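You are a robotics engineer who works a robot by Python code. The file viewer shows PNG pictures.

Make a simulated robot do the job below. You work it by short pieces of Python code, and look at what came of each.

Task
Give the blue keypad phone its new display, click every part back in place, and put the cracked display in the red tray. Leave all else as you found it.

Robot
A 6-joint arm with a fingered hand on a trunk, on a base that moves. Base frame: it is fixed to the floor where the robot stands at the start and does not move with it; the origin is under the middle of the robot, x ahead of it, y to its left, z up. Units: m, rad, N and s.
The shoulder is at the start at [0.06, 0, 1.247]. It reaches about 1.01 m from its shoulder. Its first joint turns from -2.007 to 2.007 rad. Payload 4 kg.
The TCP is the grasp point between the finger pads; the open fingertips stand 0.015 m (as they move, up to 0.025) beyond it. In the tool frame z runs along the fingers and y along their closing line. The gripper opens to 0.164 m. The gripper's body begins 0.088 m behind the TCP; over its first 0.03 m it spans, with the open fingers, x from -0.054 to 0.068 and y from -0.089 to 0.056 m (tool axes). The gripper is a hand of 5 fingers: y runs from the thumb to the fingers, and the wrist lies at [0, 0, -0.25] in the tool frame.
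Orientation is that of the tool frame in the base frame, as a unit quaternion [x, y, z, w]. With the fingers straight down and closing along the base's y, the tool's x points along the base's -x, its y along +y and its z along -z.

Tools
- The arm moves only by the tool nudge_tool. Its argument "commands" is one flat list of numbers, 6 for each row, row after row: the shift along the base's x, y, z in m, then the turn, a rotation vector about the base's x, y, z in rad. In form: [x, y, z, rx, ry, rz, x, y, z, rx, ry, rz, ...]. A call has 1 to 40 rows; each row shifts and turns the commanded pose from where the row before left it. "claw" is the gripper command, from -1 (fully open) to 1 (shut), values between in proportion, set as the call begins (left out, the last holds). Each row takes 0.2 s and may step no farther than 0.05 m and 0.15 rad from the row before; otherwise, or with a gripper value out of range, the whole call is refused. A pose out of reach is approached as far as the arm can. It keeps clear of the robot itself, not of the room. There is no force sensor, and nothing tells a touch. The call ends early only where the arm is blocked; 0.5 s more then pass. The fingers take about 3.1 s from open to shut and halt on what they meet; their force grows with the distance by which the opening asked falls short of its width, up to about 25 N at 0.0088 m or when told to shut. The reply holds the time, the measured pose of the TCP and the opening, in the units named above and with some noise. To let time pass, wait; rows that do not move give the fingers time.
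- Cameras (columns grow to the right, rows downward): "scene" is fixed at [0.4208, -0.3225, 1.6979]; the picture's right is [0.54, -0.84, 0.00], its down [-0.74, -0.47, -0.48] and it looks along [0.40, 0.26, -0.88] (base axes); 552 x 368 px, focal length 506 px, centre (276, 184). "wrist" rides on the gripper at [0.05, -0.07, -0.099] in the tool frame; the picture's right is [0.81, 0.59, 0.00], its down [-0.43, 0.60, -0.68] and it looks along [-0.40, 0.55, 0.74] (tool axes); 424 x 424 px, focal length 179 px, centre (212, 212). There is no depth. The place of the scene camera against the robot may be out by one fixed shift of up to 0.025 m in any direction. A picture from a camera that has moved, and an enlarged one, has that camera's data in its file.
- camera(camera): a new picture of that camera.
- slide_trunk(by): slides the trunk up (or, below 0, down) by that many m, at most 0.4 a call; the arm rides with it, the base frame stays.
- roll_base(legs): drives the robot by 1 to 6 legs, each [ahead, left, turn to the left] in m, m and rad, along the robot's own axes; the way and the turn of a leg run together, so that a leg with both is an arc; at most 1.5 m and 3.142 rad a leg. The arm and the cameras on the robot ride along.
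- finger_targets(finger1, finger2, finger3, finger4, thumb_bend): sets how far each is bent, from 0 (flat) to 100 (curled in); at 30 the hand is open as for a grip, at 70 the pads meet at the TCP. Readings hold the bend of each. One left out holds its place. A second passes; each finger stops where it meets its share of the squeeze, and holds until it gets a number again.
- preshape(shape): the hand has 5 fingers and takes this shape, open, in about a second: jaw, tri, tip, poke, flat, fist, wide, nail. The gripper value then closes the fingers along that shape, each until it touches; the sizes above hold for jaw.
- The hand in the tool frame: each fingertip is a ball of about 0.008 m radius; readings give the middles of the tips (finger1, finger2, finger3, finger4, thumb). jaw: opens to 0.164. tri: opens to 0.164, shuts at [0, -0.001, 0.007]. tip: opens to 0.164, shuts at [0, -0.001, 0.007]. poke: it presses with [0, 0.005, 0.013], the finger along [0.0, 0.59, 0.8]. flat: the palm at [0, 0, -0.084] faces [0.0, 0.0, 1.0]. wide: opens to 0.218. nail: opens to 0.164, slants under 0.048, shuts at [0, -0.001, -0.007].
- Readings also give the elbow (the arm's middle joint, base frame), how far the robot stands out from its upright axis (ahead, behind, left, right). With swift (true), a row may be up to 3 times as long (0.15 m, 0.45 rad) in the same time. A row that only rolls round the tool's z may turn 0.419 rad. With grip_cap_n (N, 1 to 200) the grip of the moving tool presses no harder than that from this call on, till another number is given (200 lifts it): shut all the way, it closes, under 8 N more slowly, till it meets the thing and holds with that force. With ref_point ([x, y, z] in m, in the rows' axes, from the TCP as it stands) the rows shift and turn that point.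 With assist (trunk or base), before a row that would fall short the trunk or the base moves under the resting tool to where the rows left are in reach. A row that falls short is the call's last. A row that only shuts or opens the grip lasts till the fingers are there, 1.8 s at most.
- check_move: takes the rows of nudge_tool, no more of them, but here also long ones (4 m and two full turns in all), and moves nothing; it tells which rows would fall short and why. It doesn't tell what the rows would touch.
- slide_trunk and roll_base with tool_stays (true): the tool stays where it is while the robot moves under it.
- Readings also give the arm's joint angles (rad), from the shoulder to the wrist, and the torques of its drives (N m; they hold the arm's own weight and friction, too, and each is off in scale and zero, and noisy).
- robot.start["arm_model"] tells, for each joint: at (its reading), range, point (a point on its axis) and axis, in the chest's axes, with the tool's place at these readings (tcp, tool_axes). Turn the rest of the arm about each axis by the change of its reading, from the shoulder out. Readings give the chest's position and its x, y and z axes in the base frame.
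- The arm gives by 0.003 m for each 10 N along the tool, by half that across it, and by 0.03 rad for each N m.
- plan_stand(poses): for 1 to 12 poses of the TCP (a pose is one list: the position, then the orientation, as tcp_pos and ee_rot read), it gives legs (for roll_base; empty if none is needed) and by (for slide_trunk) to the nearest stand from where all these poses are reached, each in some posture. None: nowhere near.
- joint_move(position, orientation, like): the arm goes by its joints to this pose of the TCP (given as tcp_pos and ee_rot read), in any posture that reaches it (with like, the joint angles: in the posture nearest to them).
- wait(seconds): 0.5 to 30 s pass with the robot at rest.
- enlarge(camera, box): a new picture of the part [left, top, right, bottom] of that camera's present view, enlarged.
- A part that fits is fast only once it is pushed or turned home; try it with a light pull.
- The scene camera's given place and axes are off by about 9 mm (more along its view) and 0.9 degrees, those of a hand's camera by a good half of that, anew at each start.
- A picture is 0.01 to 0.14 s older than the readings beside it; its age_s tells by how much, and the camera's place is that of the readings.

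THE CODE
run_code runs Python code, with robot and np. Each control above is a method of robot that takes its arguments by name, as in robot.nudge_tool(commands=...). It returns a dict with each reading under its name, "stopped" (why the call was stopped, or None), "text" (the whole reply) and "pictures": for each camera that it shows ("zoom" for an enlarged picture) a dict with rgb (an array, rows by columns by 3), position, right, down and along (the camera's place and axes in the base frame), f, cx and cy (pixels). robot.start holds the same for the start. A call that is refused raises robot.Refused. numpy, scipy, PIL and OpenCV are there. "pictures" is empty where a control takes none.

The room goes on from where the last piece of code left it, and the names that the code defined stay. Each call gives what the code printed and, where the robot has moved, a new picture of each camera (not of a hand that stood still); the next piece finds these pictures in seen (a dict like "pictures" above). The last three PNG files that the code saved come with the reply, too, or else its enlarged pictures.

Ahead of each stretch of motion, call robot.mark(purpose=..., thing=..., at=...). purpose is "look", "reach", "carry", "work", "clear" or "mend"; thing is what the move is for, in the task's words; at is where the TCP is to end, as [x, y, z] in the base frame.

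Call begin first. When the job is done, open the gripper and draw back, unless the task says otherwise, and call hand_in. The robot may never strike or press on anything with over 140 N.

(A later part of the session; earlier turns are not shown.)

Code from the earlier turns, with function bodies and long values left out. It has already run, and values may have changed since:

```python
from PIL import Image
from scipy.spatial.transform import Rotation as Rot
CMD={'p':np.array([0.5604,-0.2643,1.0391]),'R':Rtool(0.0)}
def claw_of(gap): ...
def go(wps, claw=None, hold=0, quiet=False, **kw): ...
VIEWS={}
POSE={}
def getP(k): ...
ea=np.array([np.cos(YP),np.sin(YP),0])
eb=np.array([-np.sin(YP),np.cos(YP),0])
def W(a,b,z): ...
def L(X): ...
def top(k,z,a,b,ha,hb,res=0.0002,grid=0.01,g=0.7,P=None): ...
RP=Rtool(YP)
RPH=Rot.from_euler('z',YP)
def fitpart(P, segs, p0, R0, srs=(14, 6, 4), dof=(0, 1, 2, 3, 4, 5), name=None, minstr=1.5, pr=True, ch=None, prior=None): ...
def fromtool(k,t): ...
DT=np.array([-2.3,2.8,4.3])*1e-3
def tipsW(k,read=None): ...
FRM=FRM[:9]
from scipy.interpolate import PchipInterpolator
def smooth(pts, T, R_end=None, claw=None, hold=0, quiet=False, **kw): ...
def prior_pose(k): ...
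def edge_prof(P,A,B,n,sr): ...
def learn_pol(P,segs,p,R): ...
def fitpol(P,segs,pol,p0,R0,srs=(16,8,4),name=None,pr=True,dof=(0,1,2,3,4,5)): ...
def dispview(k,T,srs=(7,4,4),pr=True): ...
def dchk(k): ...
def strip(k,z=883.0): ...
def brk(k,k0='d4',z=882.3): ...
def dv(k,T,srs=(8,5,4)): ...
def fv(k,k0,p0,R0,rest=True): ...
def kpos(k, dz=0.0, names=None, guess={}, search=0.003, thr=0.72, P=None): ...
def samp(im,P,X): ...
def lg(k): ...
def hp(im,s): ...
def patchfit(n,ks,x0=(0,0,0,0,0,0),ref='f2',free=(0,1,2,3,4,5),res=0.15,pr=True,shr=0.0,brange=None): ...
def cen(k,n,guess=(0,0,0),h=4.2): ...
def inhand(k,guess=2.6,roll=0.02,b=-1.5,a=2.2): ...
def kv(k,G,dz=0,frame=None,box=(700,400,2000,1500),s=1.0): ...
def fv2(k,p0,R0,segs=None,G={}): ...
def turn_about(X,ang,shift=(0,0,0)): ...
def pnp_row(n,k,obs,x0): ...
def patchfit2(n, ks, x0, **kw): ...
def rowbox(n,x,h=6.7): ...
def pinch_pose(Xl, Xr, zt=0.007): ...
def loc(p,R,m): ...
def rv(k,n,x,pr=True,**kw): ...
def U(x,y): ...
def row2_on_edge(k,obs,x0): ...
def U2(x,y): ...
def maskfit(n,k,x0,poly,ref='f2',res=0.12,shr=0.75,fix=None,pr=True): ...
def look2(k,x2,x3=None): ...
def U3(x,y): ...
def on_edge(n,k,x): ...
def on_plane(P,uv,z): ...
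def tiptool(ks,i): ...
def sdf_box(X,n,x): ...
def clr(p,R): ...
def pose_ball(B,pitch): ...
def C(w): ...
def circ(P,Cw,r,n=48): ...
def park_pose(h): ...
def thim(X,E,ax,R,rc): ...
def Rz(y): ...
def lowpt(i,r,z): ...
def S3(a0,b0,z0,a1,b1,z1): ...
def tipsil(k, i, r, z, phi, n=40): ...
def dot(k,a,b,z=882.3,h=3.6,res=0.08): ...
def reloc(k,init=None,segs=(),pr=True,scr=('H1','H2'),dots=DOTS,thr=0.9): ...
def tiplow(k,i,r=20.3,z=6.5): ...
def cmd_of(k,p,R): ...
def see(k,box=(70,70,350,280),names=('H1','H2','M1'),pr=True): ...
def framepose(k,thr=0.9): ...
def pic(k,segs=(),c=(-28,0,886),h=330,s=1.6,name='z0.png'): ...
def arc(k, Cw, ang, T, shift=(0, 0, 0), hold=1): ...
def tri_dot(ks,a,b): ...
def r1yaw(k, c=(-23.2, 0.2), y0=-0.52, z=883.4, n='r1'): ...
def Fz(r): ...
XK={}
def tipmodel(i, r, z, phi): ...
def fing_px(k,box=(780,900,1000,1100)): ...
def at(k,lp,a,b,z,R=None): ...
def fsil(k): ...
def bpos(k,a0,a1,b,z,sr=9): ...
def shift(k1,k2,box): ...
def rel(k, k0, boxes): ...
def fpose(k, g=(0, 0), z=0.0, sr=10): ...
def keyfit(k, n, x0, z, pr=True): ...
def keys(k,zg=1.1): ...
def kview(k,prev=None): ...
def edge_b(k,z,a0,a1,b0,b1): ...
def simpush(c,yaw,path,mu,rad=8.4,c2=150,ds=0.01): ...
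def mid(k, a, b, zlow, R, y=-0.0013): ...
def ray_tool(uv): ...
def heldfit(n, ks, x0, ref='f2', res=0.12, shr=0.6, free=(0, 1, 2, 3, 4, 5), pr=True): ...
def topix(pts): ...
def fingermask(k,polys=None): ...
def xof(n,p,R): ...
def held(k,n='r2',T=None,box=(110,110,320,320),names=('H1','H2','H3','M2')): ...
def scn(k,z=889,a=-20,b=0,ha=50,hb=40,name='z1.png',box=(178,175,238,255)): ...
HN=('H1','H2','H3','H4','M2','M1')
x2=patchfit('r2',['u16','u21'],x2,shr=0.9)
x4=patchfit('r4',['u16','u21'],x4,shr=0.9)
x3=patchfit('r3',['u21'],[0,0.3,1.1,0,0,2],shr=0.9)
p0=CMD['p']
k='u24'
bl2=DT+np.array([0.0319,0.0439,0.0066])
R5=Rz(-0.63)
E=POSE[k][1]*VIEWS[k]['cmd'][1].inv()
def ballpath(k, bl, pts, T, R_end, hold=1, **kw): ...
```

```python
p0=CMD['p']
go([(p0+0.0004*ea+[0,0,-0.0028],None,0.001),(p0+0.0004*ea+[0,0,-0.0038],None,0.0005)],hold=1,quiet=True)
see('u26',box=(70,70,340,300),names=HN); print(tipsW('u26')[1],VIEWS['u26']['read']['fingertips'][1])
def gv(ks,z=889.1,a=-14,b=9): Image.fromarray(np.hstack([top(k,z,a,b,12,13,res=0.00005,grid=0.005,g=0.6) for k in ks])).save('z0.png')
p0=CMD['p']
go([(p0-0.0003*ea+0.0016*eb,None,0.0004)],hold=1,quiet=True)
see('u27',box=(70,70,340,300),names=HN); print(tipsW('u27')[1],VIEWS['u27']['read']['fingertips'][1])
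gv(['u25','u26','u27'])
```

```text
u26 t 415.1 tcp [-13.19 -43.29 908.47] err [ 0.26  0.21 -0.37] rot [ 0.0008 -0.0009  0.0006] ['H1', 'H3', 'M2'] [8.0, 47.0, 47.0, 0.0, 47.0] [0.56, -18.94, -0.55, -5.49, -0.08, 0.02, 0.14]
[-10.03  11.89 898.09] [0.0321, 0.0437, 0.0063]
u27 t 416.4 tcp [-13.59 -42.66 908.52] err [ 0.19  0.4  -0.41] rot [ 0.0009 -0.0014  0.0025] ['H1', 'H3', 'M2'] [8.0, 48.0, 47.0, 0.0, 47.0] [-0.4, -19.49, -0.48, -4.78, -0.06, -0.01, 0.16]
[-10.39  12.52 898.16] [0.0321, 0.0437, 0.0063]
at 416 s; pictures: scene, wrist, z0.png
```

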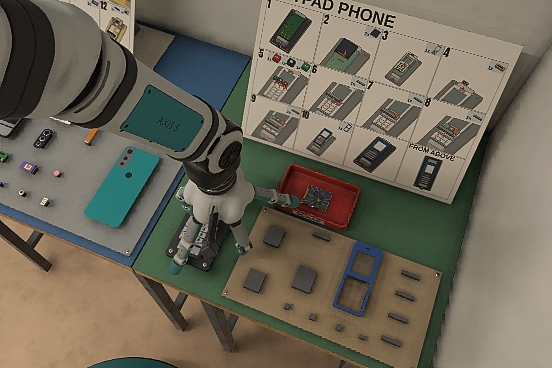

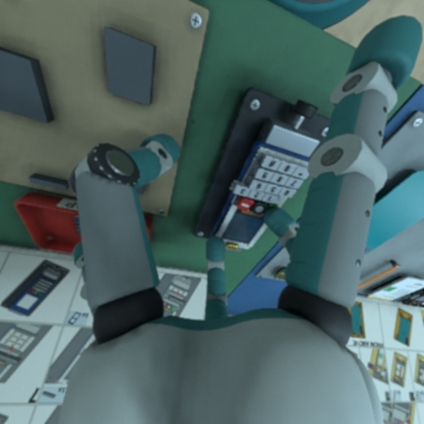

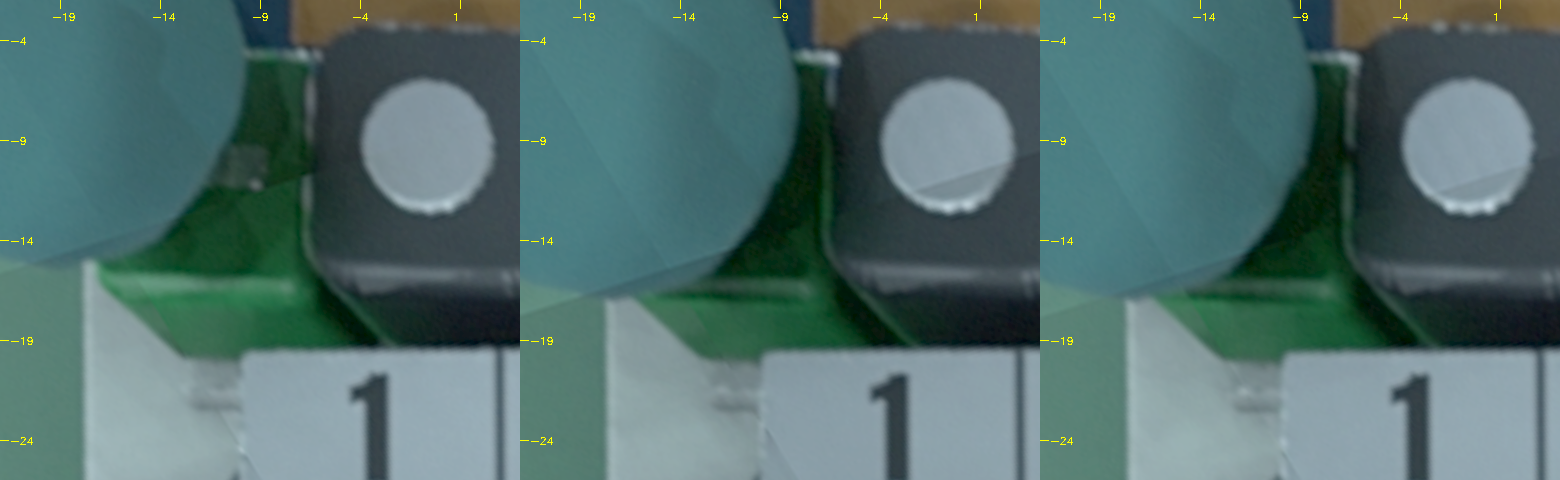

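```python
p0=CMD['p']
go([(p0-0.0003*eb+[0,0,-0.0013],None,0.0005),(p0+0.0014*eb-0.0002*ea+[0,0,-0.0013],None,0.0004)],hold=1,quiet=True)
see('u28',box=(70,70,340,300),names=HN); print(tipsW('u28')[1],VIEWS['u28']['read']['fingertips'][1])
gv(['u25','u27','u28'])
```

```text
u28 t 418.6 tcp [-13.53 -41.4  908.79] err [0.85 0.23 0.45] rot [0.0031 0.0007 0.0049] ['H1', 'H2', 'H3', 'M2'] [8.0, 47.0, 47.0, 0.0, 47.0] [-1.16, -17.94, -0.86, -3.86, 0.07, 0.1, 0.18]
[ -9.74  13.7  897.64] [0.0316, 0.0439, 0.0073]
at 419 s; pictures: scene, wrist, z0.png
```

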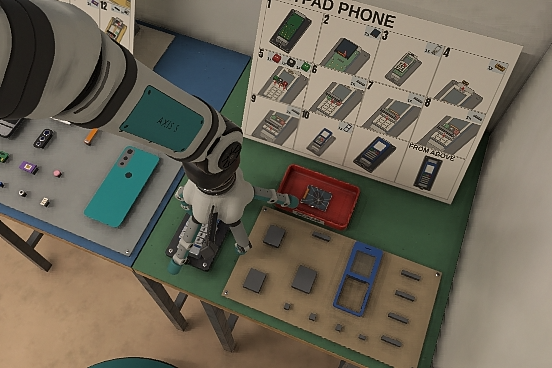

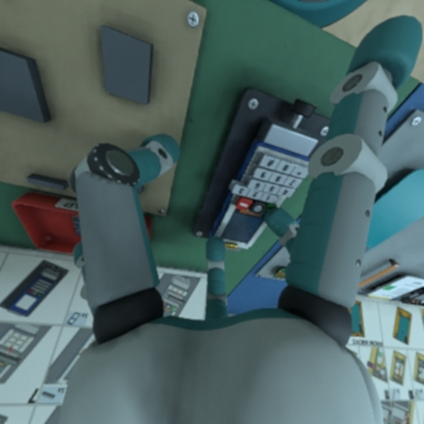

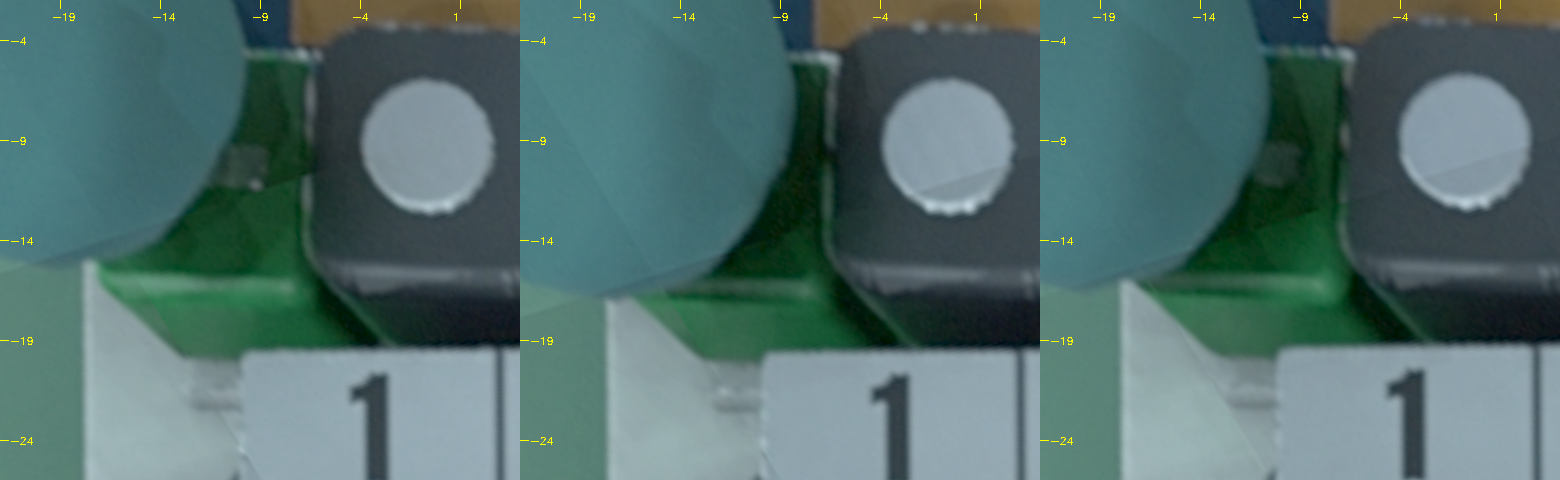

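```python
p0=CMD['p']
go([(p0-0.0014*ea,None,0.00035)],hold=1,quiet=True)
see('u29',box=(70,70,340,300),names=HN); print(tipsW('u29')[1],VIEWS['u29']['read']['fingertips'][1])
gv(['u25','u28','u29'])
```

```text
u29 t 420.1 tcp [-14.09 -41.1  908.61] err [0.34 0.9  0.02] rot [0.0025 0.0003 0.0026] ['H1', 'H2', 'H3', 'M2'] [8.0, 46.0, 47.0, 0.0, 47.0] [-0.56, -17.94, -0.39, -4.34, 0.02, 0.26, 0.09]
[ -9.83  16.62 898.44] [0.0328, 0.0463, 0.0063]
at 420 s; pictures: scene, wrist, z0.png
```

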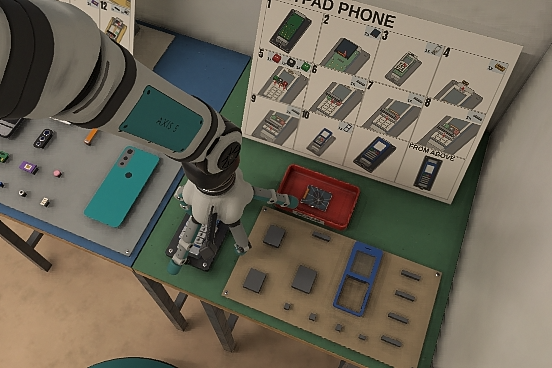

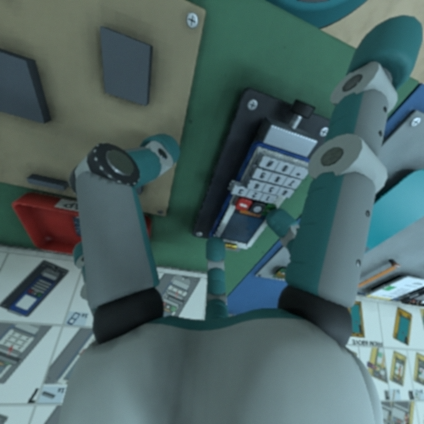

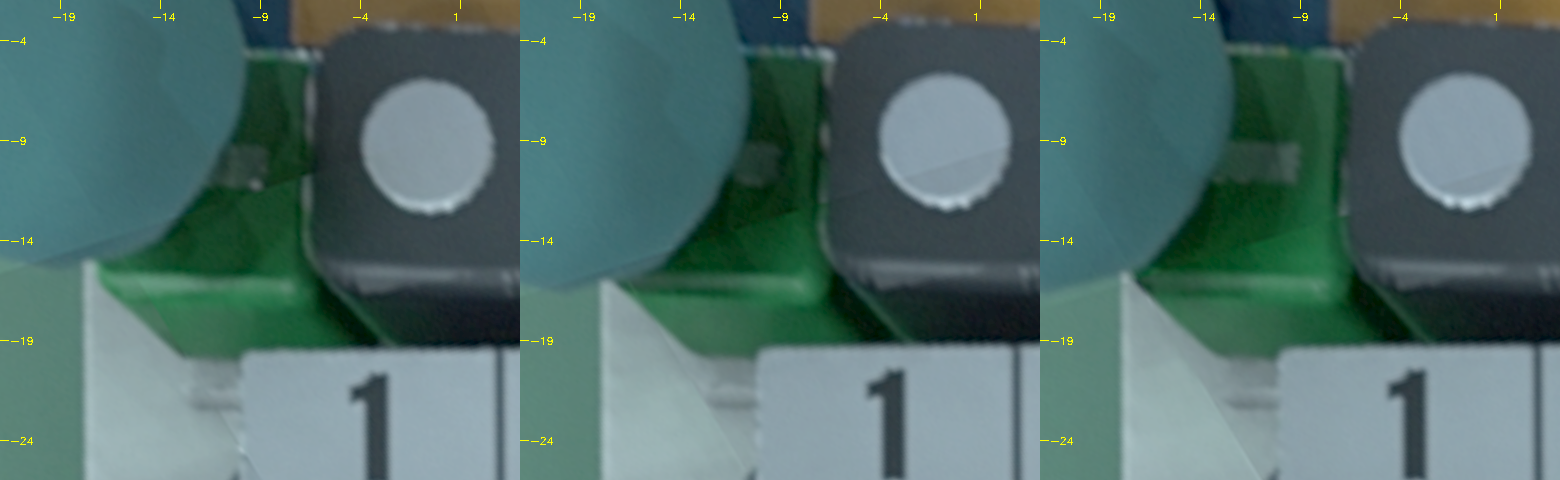

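```python
k='u27'; bl2=DT+np.array([0.0321,0.0437,0.0066])
robot.mark(purpose='mend',thing='green key',at=list(at(k,bl2,4.3,13.3,894.3)))
go([(CMD['p']+[0,0,0.004],None,0.001)],quiet=True)
smooth([at(k,bl2,-4,13.3,902),at(k,bl2,7,13.3,900),at(k,bl2,7.5,13.3,894.3),at(k,bl2,4.8,13.3,894.2)],2.6,hold=1,quiet=True)
def gk(k):
    see(k,box=(70,70,340,300),names=HN); print(tipsW(k)[1],VIEWS[k]['read']['fingertips'][1])
    XK['green']=np.array([0.2,-1.5,0,0,0,-2]); keys(k,zg=0)
gk('u30'); gv(['u25','u30'],a=-10)
```

```text
u30 t 424.2 tcp [  2.36 -40.8  904.81] err [ 0.43  0.33 -0.38] rot [ 0.0006 -0.0013  0.0052] ['H1', 'H3', 'M2'] [8.0, 47.0, 47.0, 0.0, 47.0] [0.04, -20.65, -0.52, -5.85, -0.17, 0.08, 0.17]
[  5.96  14.46 893.69] [0.0319, 0.044, 0.0068]
  green [ 0.02 -1.77  0.   -4.54]
  black [ 0.07 -0.15  1.15 -2.8 ]
  red [-0.38 -0.07  1.1  -8.25]
at 424 s; pictures: scene, wrist, z0.png
```

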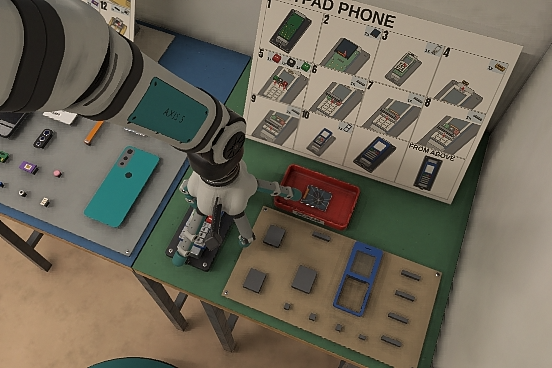

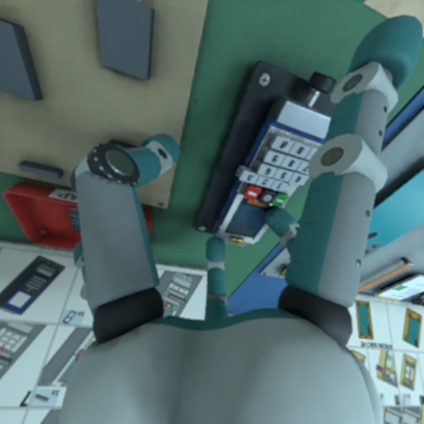

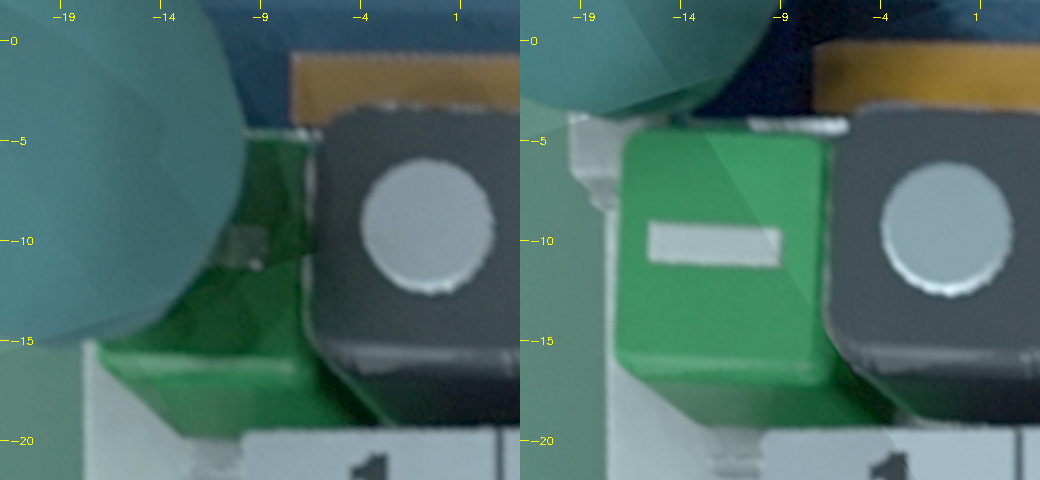

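```python
p0=CMD['p']
go([(p0-0.0005*ea-0.0012*eb+[0,0,0.0006],None,0.0007),(p0-0.0023*ea-0.0012*eb+[0,0,0.0006],None,0.0004)],hold=1,quiet=True)
gk('u31'); gv(['u30','u31'],a=-10)
```

```text
u31 t 426.1 tcp [ -0.11 -42.21 905.42] err [0.36 1.05 0.28] rot [ 0.0004 -0.0014  0.0055] ['H1', 'H3', 'M2'] [8.0, 47.0, 47.0, 0.0, 47.0] [0.14, -20.55, -0.54, -5.43, -0.15, 0.11, 0.13]
[  3.46  13.07 894.42] [0.0319, 0.044, 0.0068]
  green [ 0.16 -1.74  0.   -4.78]
  black [ 0.21 -0.15  1.15 -2.4 ]
  red [-0.26 -0.11  1.1  -8.28]
at 426 s; pictures: scene, wrist, z0.png
```

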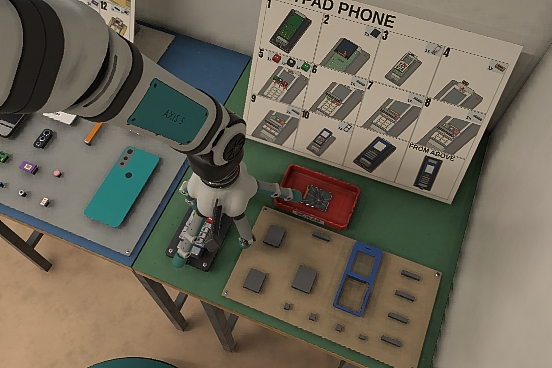

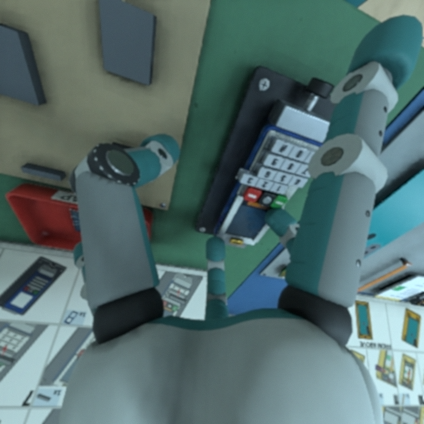

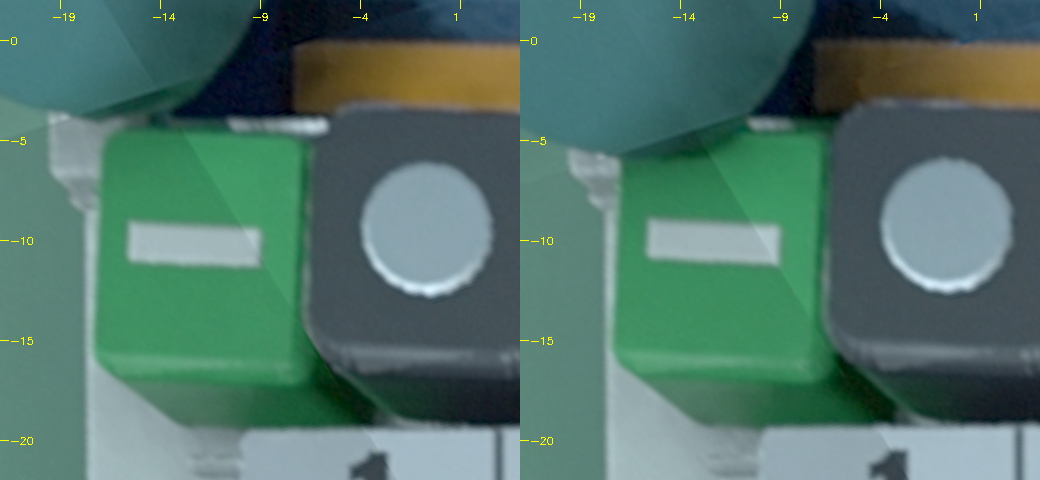

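```python
p0=CMD['p']
go([(p0-0.0011*ea+0.0003*eb,None,0.0003)],hold=1,quiet=True)
gk('u32'); gv(['u31','u32'],a=-10)
```

```text
u32 t 427.2 tcp [ -1.76 -42.92 904.82] err [ 0.85 -0.22  0.04] rot [ 0.0004 -0.0015  0.0054] ['H1', 'H3', 'M2'] [8.0, 47.0, 47.0, 0.0, 47.0] [0.5, -20.68, -0.64, -5.45, -0.11, 0.17, 0.04]
[  1.82  12.36 893.83] [0.0319, 0.044, 0.0068]
  green [-0.72 -1.93  0.   -4.67]
  black [ 0.12 -0.22  1.15 -0.8 ]
  red [-0.27 -0.1   1.1  -8.06]
at 427 s; pictures: scene, wrist, z0.png
```

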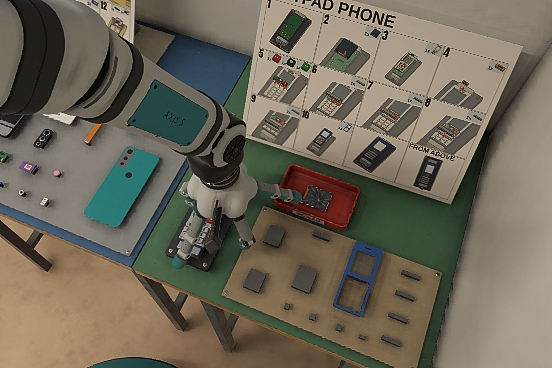

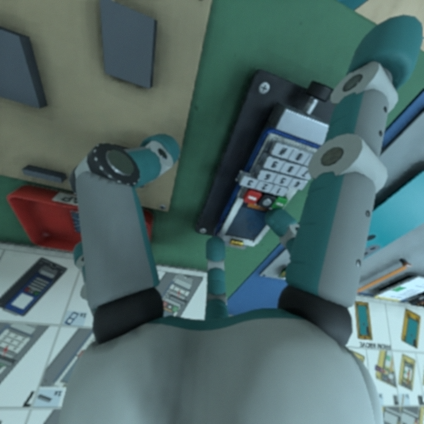

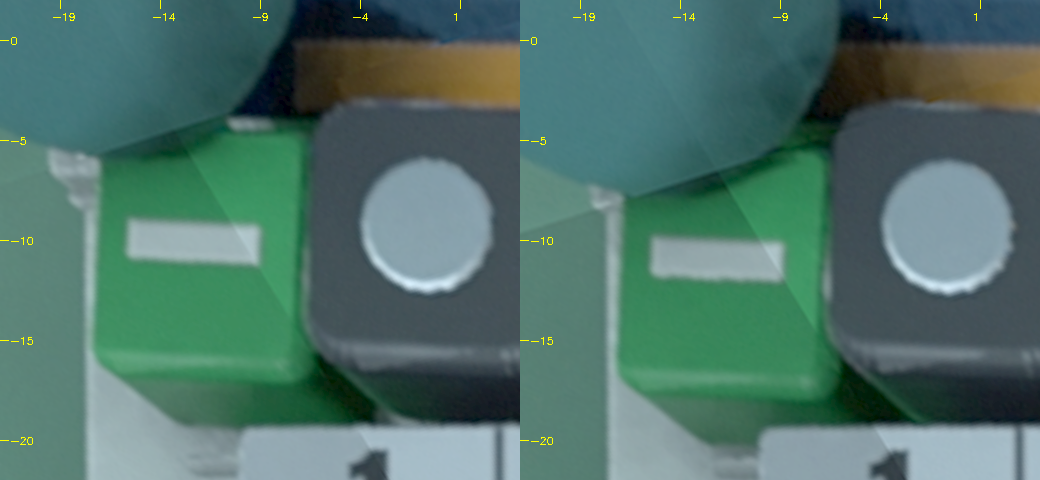

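```python
x1=patchfit('r1',['u25','u32'],[-0.5,-9,0,0,0,-2],shr=0.9,brange=(-19.3,19.3))
k='u32'; blT=DT+np.array([0.0003,-0.055,0.0062])
E=POSE[k][1]*VIEWS[k]['cmd'][1].inv()
a1=-22.9+x1[0]+19.5*x1[5]*0.01; print('end a',a1)
pA=at(k,blT,a1,-42,894,E*RP)
robot.mark(purpose='mend',thing='key row 1 2 3',at=list(at(k,blT,a1,-28,892.3,E*RP)))
p0=CMD['p']
go([(p0+0.001*ea+[0,0,0.0005],None,0.001),(p0+0.002*ea+[0,0,0.004],None,0.002),(p0+0.002*ea+[0,0,0.012],None,0.004)],quiet=True)
p0=CMD['p']
smooth([0.5*(p0+pA)+[0,0,0.008],pA+[0,0,0.010],pA],2.6,R_end=RP,hold=1,quiet=True)
see('u33',box=(70,70,350,300),names=HN); print(tipsW('u33')[[1,2,4]],VIEWS['u33']['read']['fingertips'][4])
Image.fromarray(top('u33',889.5,-25,-8,35,40,res=0.00008,grid=0.01)).save('z0.png')
```

```text
r1 ['u25', 'u32'] [ 0.31 -8.55 -1.5   1.47  0.35  1.5 ] rms 0.17
end a -22.298970316613964
u33 t 431.6 tcp [-24.98   9.64 904.72] err [-0.75  0.    0.38] rot [ 0.      0.0001 -0.0004] ['H1', 'H2'] [8.0, 47.0, 47.0, 0.0, 47.0] [-0.15, -19.95, -0.82, -4.95, -0.06, 0.1, 0.17]
[[-54.56  56.44 893.61]
 [  9.84  56.48 893.66]
 [-23.35 -42.58 894.91]] [0.0006, -0.055, 0.0056]
at 432 s; pictures: scene, wrist, z0.png
```

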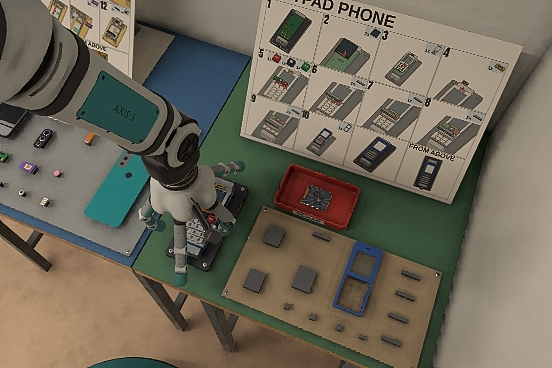

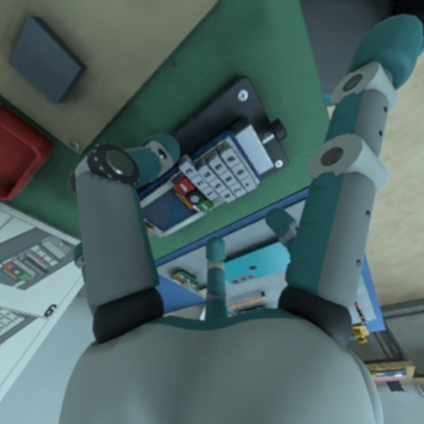

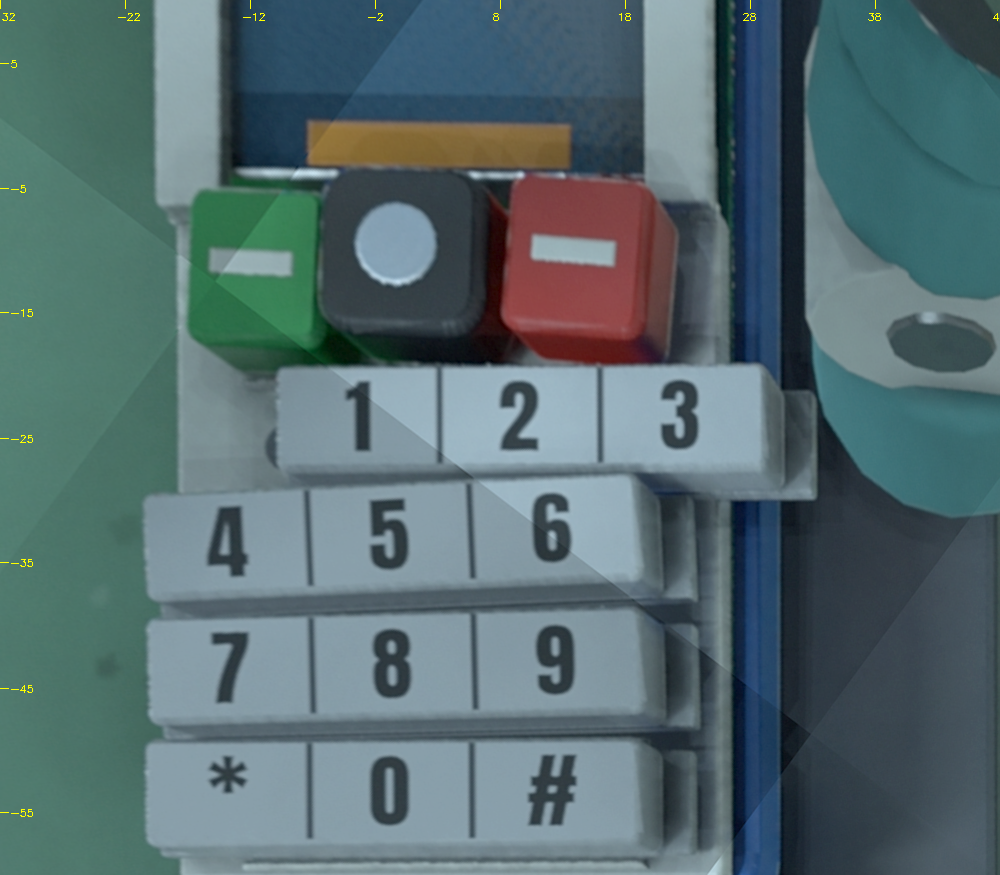

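```python
k='u33'
x1=patchfit('r1',[k],[-0.3,-9.6,0,0,0,0],shr=0.9,free=(0,1,5))
smooth([at(k,blT,-22.8,-39.5,892.4),at(k,blT,-22.8,-37,892.2),at(k,blT,-22.8,-30.3,892.2)],3.2,hold=1,quiet=True)
def r1v(k,g):
    global x1
    see(k,box=(70,70,350,300),names=HN); print(tipsW(k)[4],VIEWS[k]['read']['fingertips'][4])
    x1=patchfit('r1',[k],[-0.3,g,0,0,0,0],shr=0.9,free=(0,1,5),brange=(-12,19.3))
    Image.fromarray(top(k,889.5,-25,-3,30,35,res=0.00008,grid=0.01)).save('z0.png')
r1v('u34',-2.5)
```

```text
r1 ['u33'] [-0.34 -9.32  0.    0.    0.    0.68] rms 0.16
u34 t 435.1 tcp [-24.55  23.2  903.43] err [0.76 0.02 0.09] rot [ 0.     -0.0001  0.0002] ['H1', 'H2'] [8.0, 47.0, 47.0, 0.0, 47.0] [-0.01, -19.87, -0.59, -4.87, -0.21, 0.01, 0.19]
[-23.   -29.02 893.62] [0.0006, -0.055, 0.0056]
r1 ['u34'] [-0.13 -2.15  0.    0.    0.    0.11] rms 0.07
at 435 s; pictures: scene, wrist, z0.png
```

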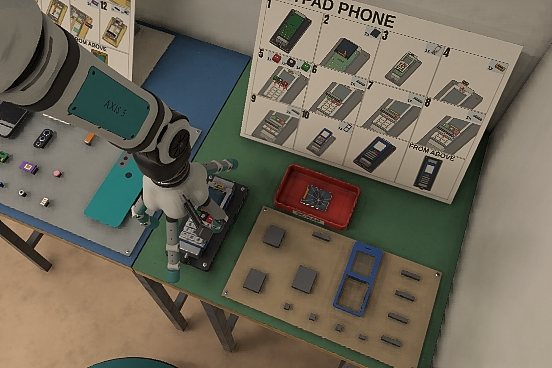

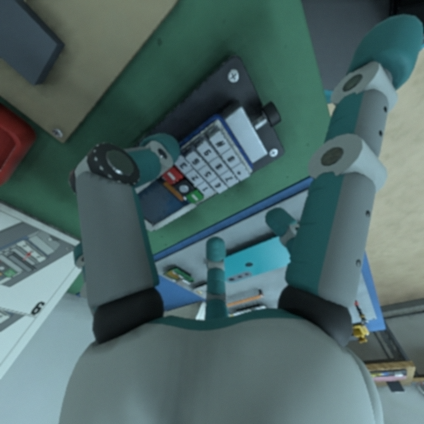

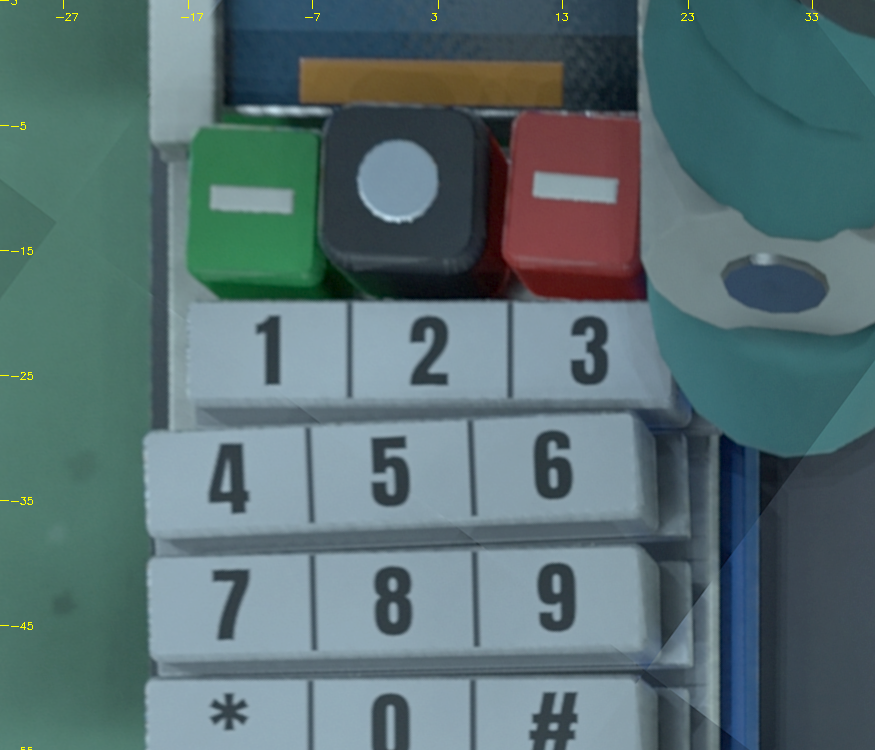

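```python
p0=CMD['p']
go([(p0+0.0019*eb+0.0004*ea+[0,0,-0.0003],None,0.0004)],hold=1,quiet=True)
r1v('u35',-0.2)
for n,x in (('r2',x2),('r3',x3),('r4',x4)): patchfit(n,['u35'],[0,0.3,1.1,0,0,x[5]],shr=0.9,free=(0,1,5))
keys('u35',zg=0); print(fpose('u35'))
```

```text
u35 t 436.5 tcp [-24.18  23.81 903.12] err [ 0.04 -0.34  0.03] rot [-0.     -0.     -0.0007] ['H1', 'H2'] [8.0, 47.0, 47.0, 0.0, 47.0] [0.29, -19.87, -0.45, -4.81, -0.12, 0.03, 0.14]
[-22.67 -28.42 893.32] [0.0006, -0.055, 0.0056]
r1 ['u35'] [ 0.07 -1.1   0.    0.    0.    0.78] rms 0.09
r2 ['u35'] [-0.08  0.39  1.1   0.    0.    4.37] rms 0.1
r3 ['u35'] [-0.25  0.12  1.1   0.    0.    2.37] rms 0.1
r4 ['u35'] [-0.27  0.32  1.1   0.    0.    0.42] rms 0.09
  green [-0.29 -1.93  0.   -4.85]
  black [ 0.52 -0.35  1.15 -3.6 ]
  red [ 0.05 -0.28  1.1  -6.87]
[(-37.0, 1.11, 0.0), (-37.0, -0.97, 0.01), (20.0, 0.01, 0.01), (20.0, 0.15, 0.01)]
at 437 s; pictures: scene, wrist, z0.png
```

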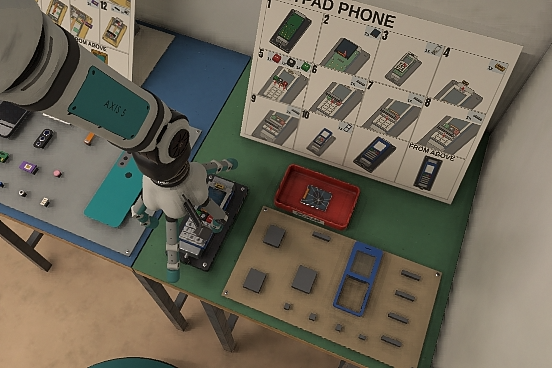

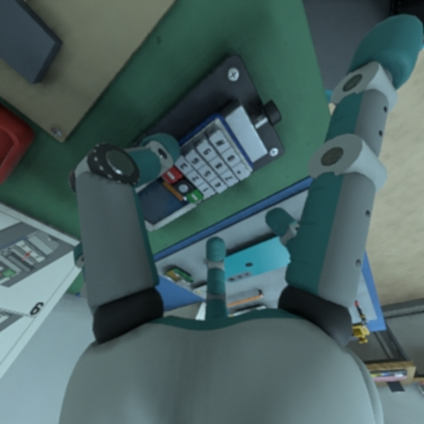

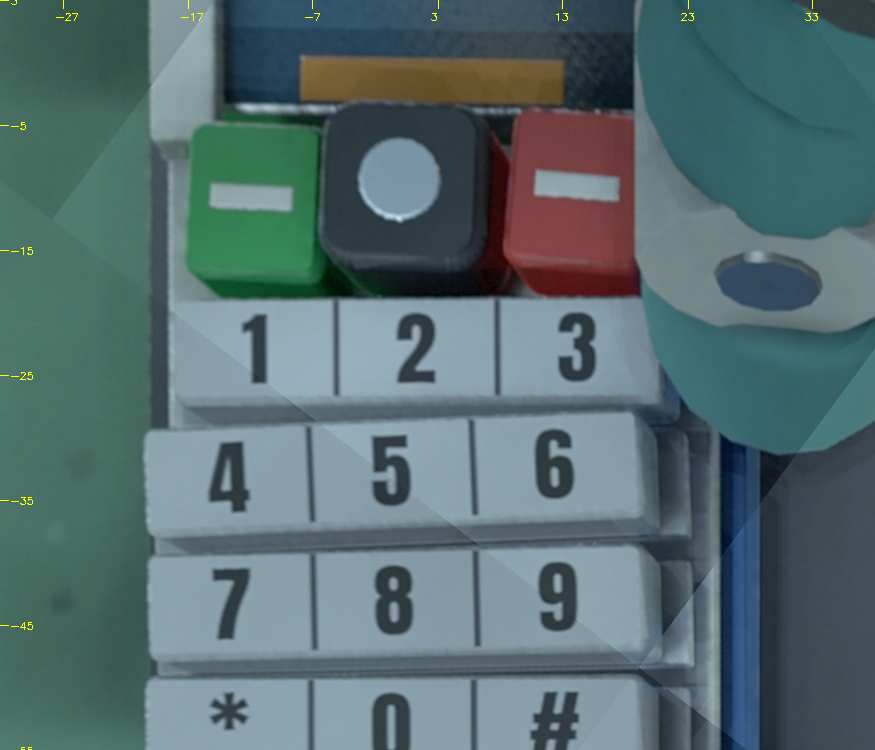

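```python
p0=CMD['p']
go([(p0+0.0010*eb,None,0.00035)],hold=1,quiet=True)
r1v('u36',-0.1)
for n,x in (('r2',x2),): patchfit(n,['u36'],[0,0.3,1.1,0,0,x[5]],shr=0.9,free=(0,1,5))
for k in ['f14','f15','f16','f17','f18','f19','f20']:
    r=VIEWS[k]['read']; print(k,r['clock'],L(POSE[k][0]),L(VIEWS[k]['cmd'][0]),np.round(RPH.inv().apply((VIEWS[k]['cmd'][1]*RP.inv()).as_rotvec()),4),np.array(r['fingertips'])[[1,2,4]].tolist())
print(FRM); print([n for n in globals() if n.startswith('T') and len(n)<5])
```

```text
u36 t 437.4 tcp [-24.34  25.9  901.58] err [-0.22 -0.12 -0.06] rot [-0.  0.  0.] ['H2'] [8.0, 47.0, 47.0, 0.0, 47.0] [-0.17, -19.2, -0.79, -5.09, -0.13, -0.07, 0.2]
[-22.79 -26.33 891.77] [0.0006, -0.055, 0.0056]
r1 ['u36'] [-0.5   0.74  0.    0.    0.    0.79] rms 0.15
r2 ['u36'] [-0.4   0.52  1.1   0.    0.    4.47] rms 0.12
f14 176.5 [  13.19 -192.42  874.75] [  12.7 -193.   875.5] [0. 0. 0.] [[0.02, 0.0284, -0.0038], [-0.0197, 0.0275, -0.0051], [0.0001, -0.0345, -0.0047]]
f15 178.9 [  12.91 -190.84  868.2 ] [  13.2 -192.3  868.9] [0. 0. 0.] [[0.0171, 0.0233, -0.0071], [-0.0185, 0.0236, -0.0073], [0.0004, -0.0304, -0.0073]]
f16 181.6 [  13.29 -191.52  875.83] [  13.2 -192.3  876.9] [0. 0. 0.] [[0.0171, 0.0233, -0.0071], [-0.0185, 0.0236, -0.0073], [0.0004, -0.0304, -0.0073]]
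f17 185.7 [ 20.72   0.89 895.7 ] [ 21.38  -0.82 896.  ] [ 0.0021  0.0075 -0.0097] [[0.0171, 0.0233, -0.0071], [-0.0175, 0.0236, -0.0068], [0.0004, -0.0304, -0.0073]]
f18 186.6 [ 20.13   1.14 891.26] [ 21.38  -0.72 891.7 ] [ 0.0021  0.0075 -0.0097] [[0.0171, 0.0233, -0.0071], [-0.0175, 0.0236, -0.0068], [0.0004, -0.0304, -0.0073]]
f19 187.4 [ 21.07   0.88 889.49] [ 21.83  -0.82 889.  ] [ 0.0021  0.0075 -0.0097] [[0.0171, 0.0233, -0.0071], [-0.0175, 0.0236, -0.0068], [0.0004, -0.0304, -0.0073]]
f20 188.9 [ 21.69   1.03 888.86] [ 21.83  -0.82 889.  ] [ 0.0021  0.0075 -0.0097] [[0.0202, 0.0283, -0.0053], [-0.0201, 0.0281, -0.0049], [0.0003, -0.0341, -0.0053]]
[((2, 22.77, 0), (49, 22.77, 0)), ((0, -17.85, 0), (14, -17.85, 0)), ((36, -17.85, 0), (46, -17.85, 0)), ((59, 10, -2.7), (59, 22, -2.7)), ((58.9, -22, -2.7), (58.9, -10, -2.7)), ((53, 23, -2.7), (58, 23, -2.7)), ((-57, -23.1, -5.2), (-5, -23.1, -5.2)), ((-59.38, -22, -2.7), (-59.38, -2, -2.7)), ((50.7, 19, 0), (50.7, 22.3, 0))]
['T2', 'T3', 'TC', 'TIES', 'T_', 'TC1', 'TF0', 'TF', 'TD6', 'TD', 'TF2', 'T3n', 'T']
at 437 s; pictures: scene, wrist, z0.png
```

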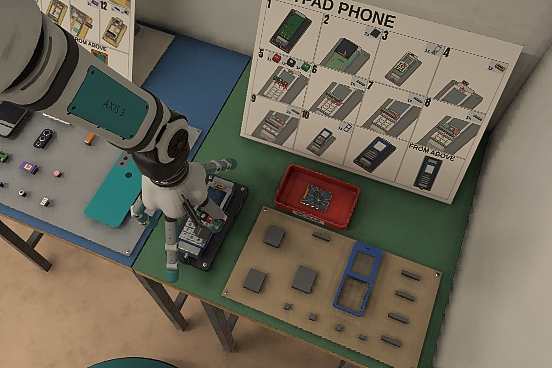

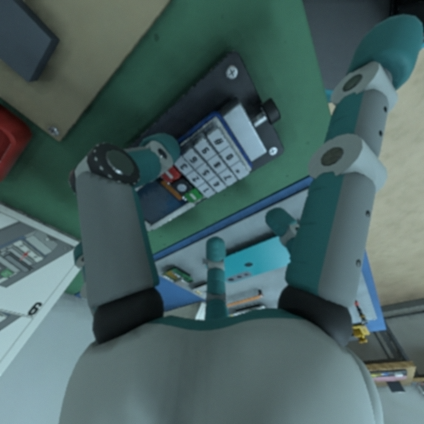

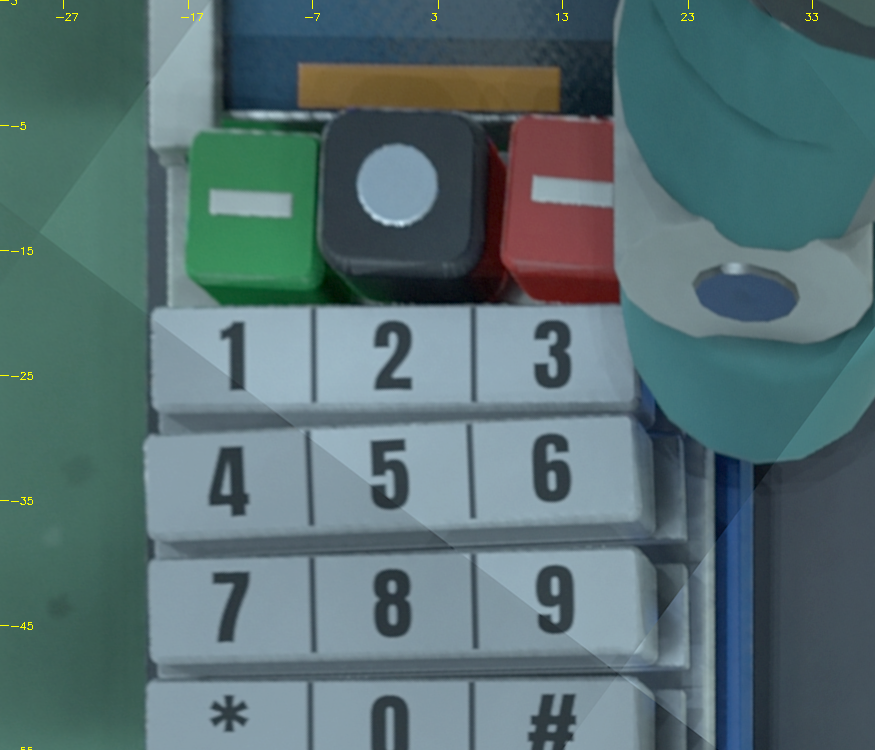

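```python
for k in ['s20','s22','s24','s25','s26','s27','s28','s29','s30','s31','s32']:
    try: print(k,VIEWS[k]['read']['clock'],framepose(k),fpose(k))
    except Exception as e: print(k,e)
for t,kk in (('TF2','f19'),('TF','f19')):
    p,R=fromtool(kk,globals()[t]); print(t,L(p),np.round((RPH.inv()*R).as_rotvec(),4))
ims=[top(k,882.3,-5,0,70,32,res=0.00013,grid=0.01) for k in ['s26','s28','n40']]
Image.fromarray(np.hstack(ims)).save('z0.png')
```

```text
s20 296.1 [] [(-37.0, -0.14, 0.59), (-37.0, 0.59, 0.47), (20.0, -0.01, 0.05), (20.0, -0.04, 0.04)]
s22 300.5 (array([ 0.34 ,  0.271, -0.   ]), 4, array([-35.4 ,  -3.4 ,   0.34,   0.27])) [(-37.0, 0.12, 0.03), (-37.0, None, None), (20.0, 0.42, 0.6), (20.0, 0.11, 1.26)]
s24 303.0 (array([0.005, 0.885, 0.004]), 4, array([-35.4 ,  -3.4 ,   0.02,   0.75])) [(-37.0, 0.71, 0.05), (-37.0, -0.51, 0.03), (20.0, 1.12, 0.78), (20.0, 0.15, 0.0)]
s25 304.9 [] [(-37.0, None, None), (-37.0, None, None), (20.0, 0.65, 0.77), (20.0, -1.23, 0.0)]
s26 311.9 [] [(-37.0, -1.39, 0.0), (-37.0, None, None), (20.0, -1.41, 0.05), (20.0, -1.72, 0.05)]
s27 315.2 (array([-0.061,  0.122,  0.004]), 3, array([-32.9 ,   0.  ,  -0.06,   0.  ])) [(-37.0, -0.04, 0.02), (-37.0, -0.19, 0.01), (20.0, 0.4, 0.04), (20.0, 0.28, 0.05)]
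s28 320.8 (array([0.027, 0.08 , 0.003]), 4, array([-35.4 ,  -3.4 ,   0.04,  -0.01])) [(-37.0, 0.2, 0.08), (-37.0, -0.45, 0.02), (20.0, 0.27, 0.04), (20.0, -0.06, 0.0)]
s29 321.9 (array([0.321, 0.053, 0.001]), 4, array([-35.4 ,  -3.4 ,   0.32,   0.03])) [(-37.0, 0.22, 0.06), (-37.0, -0.42, 0.01), (20.0, 0.3, 0.04), (20.0, 1.13, 0.0)]
s30 324.7 (array([0.325, 0.103, 0.002]), 4, array([-35.4 ,  -3.4 ,   0.33,   0.04])) [(-37.0, 0.26, 0.1), (-37.0, -0.39, 0.01), (20.0, 0.32, 0.02), (20.0, None, None)]
s31 329.1 (array([0.425, 0.261, 0.006]), 2, array([-32.9 ,  -6.8 ,   0.46,   0.08])) [(-37.0, 0.07, 0.67), (-37.0, -0.46, 0.01), (20.0, 0.25, 0.02), (20.0, 0.33, 0.39)]
s32 330.2 (array([0.303, 0.167, 0.006]), 2, array([-32.9 ,  -6.8 ,   0.34,  -0.04])) [(-37.0, -0.55, 0.68), (-37.0, -0.52, 0.01), (20.0, 0.15, 0.03), (20.0, 0.12, 0.01)]
TF2 [  0.46   0.02 885.92] [ 0.0013  0.0021 -0.0002]
TF [  0.51  -0.06 885.87] [0.0035 0.001  0.0013]
at 437 s; pictures: z0.png
```

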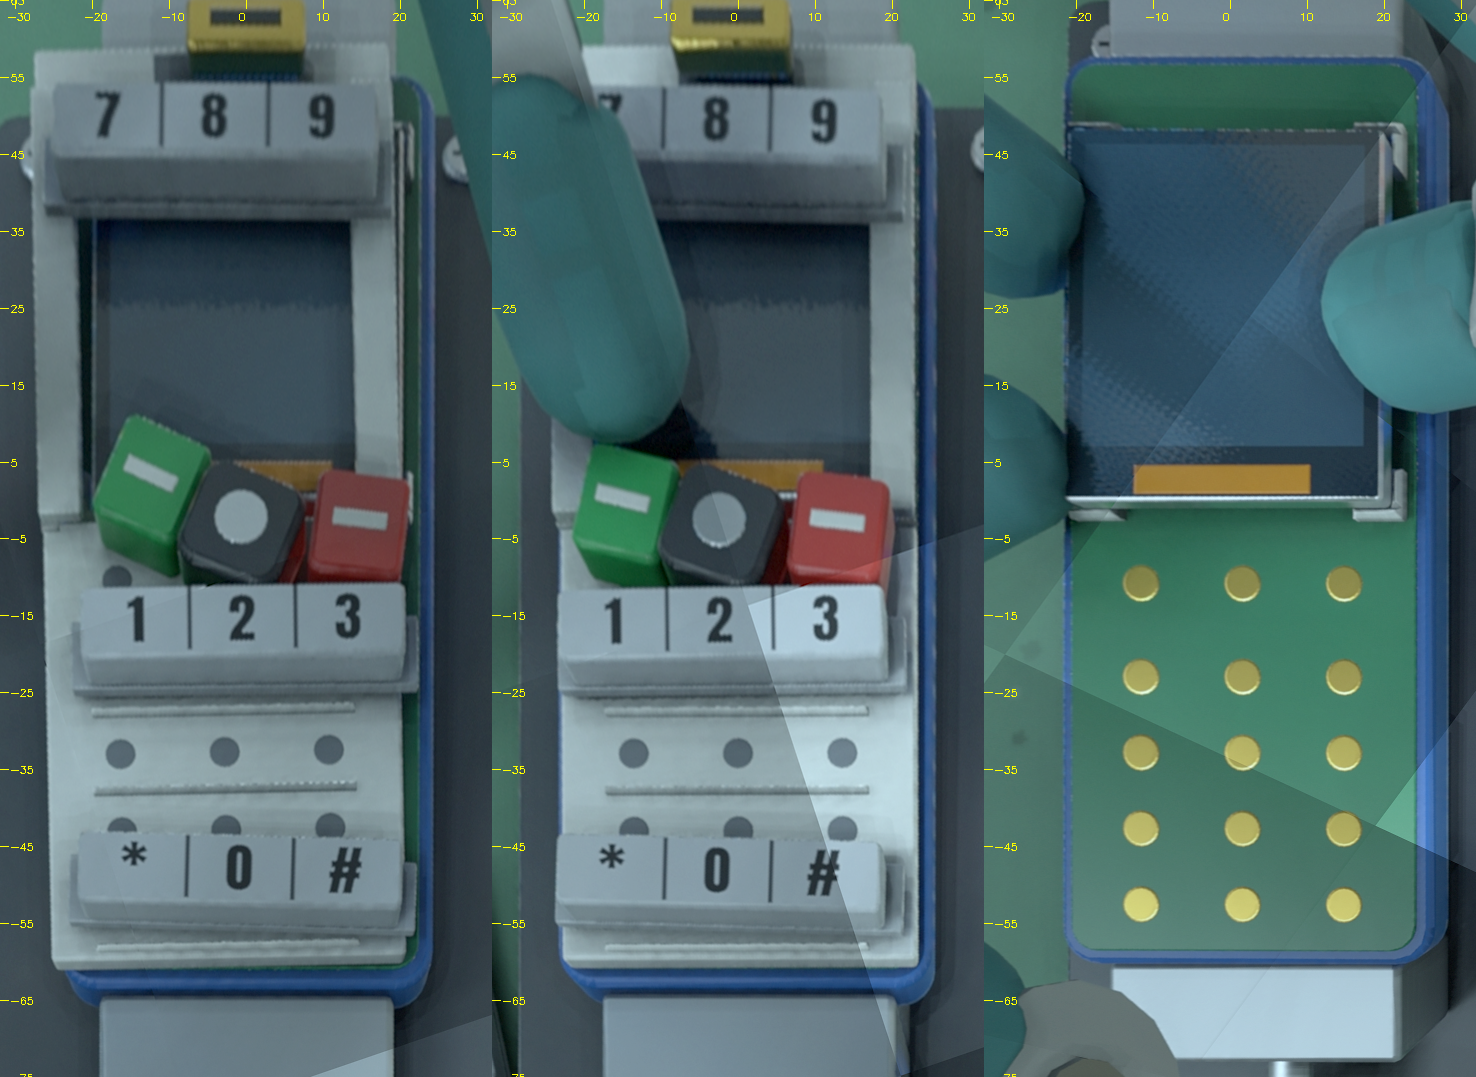

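```python
k='u35'
pF=cmd_of(k,W(20.6,1.0,887.6),POSE[k][1])
robot.mark(purpose='mend',thing='key frame',at=list(pF))
p0=CMD['p']
go([(p0-0.0015*eb,None,0.001),(p0-0.004*eb+[0,0,0.003],None,0.003),(p0-0.007*eb+0.003*ea+[0,0,0.012],None,0.006)],quiet=True)
smooth([0.5*(CMD['p']+pF)*[1,1,0]+[0,0,CMD['p'][2]+0.003],pF+[0,0,0.02],pF+[0,0,0.005]],2.6,claw=claw_of(0.050),hold=1,quiet=True)
see('w1',box=(70,50,350,300),names=HN); print(tipsW('w1')[[1,2,4]],VIEWS['w1']['read']['fingertips'])
pfr,Rfr=fitpart(getP('w1'),FRM,W(0,0,885),RPH,dof=(0,1,5),name='z0.png'); print(L(pfr),(RPH.inv()*Rfr).as_rotvec())
```

```text
w1 t 442.1 tcp [ 20.94   3.41 892.06] err [-0.73  0.6  -0.18] rot [ 0.     -0.0004  0.0054] ['H1', 'M2'] [9.0, 62.0, 62.0, 0.0, 51.0] [0.23, -21.53, -0.51, -5.18, -0.15, 0.06, 0.15]
[[  3.35  32.97 893.74]
 [ 42.86  32.18 894.17]
 [ 23.53 -27.08 893.31]] [[0.1079, -0.0362, -0.0063], [0.0198, 0.0268, -0.006], [-0.0197, 0.0259, -0.0065], [-0.1127, -0.0375, -0.0112], [-0.0002, -0.0333, -0.0055]]
fit n 85 med 0.39 per seg [(0, 22, -0.6), (1, 7, 0.2), (2, 3, 0.5), (3, 5, 0.5), (4, 5, 0.7), (5, 4, 0.3), (6, 26, 0.2), (7, 9, -0.3), (8, 4, 0.1)]
[ -0.57   0.22 885.  ] [0.        0.        0.0082769]
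at 442 s; pictures: scene, wrist, z0.png
```

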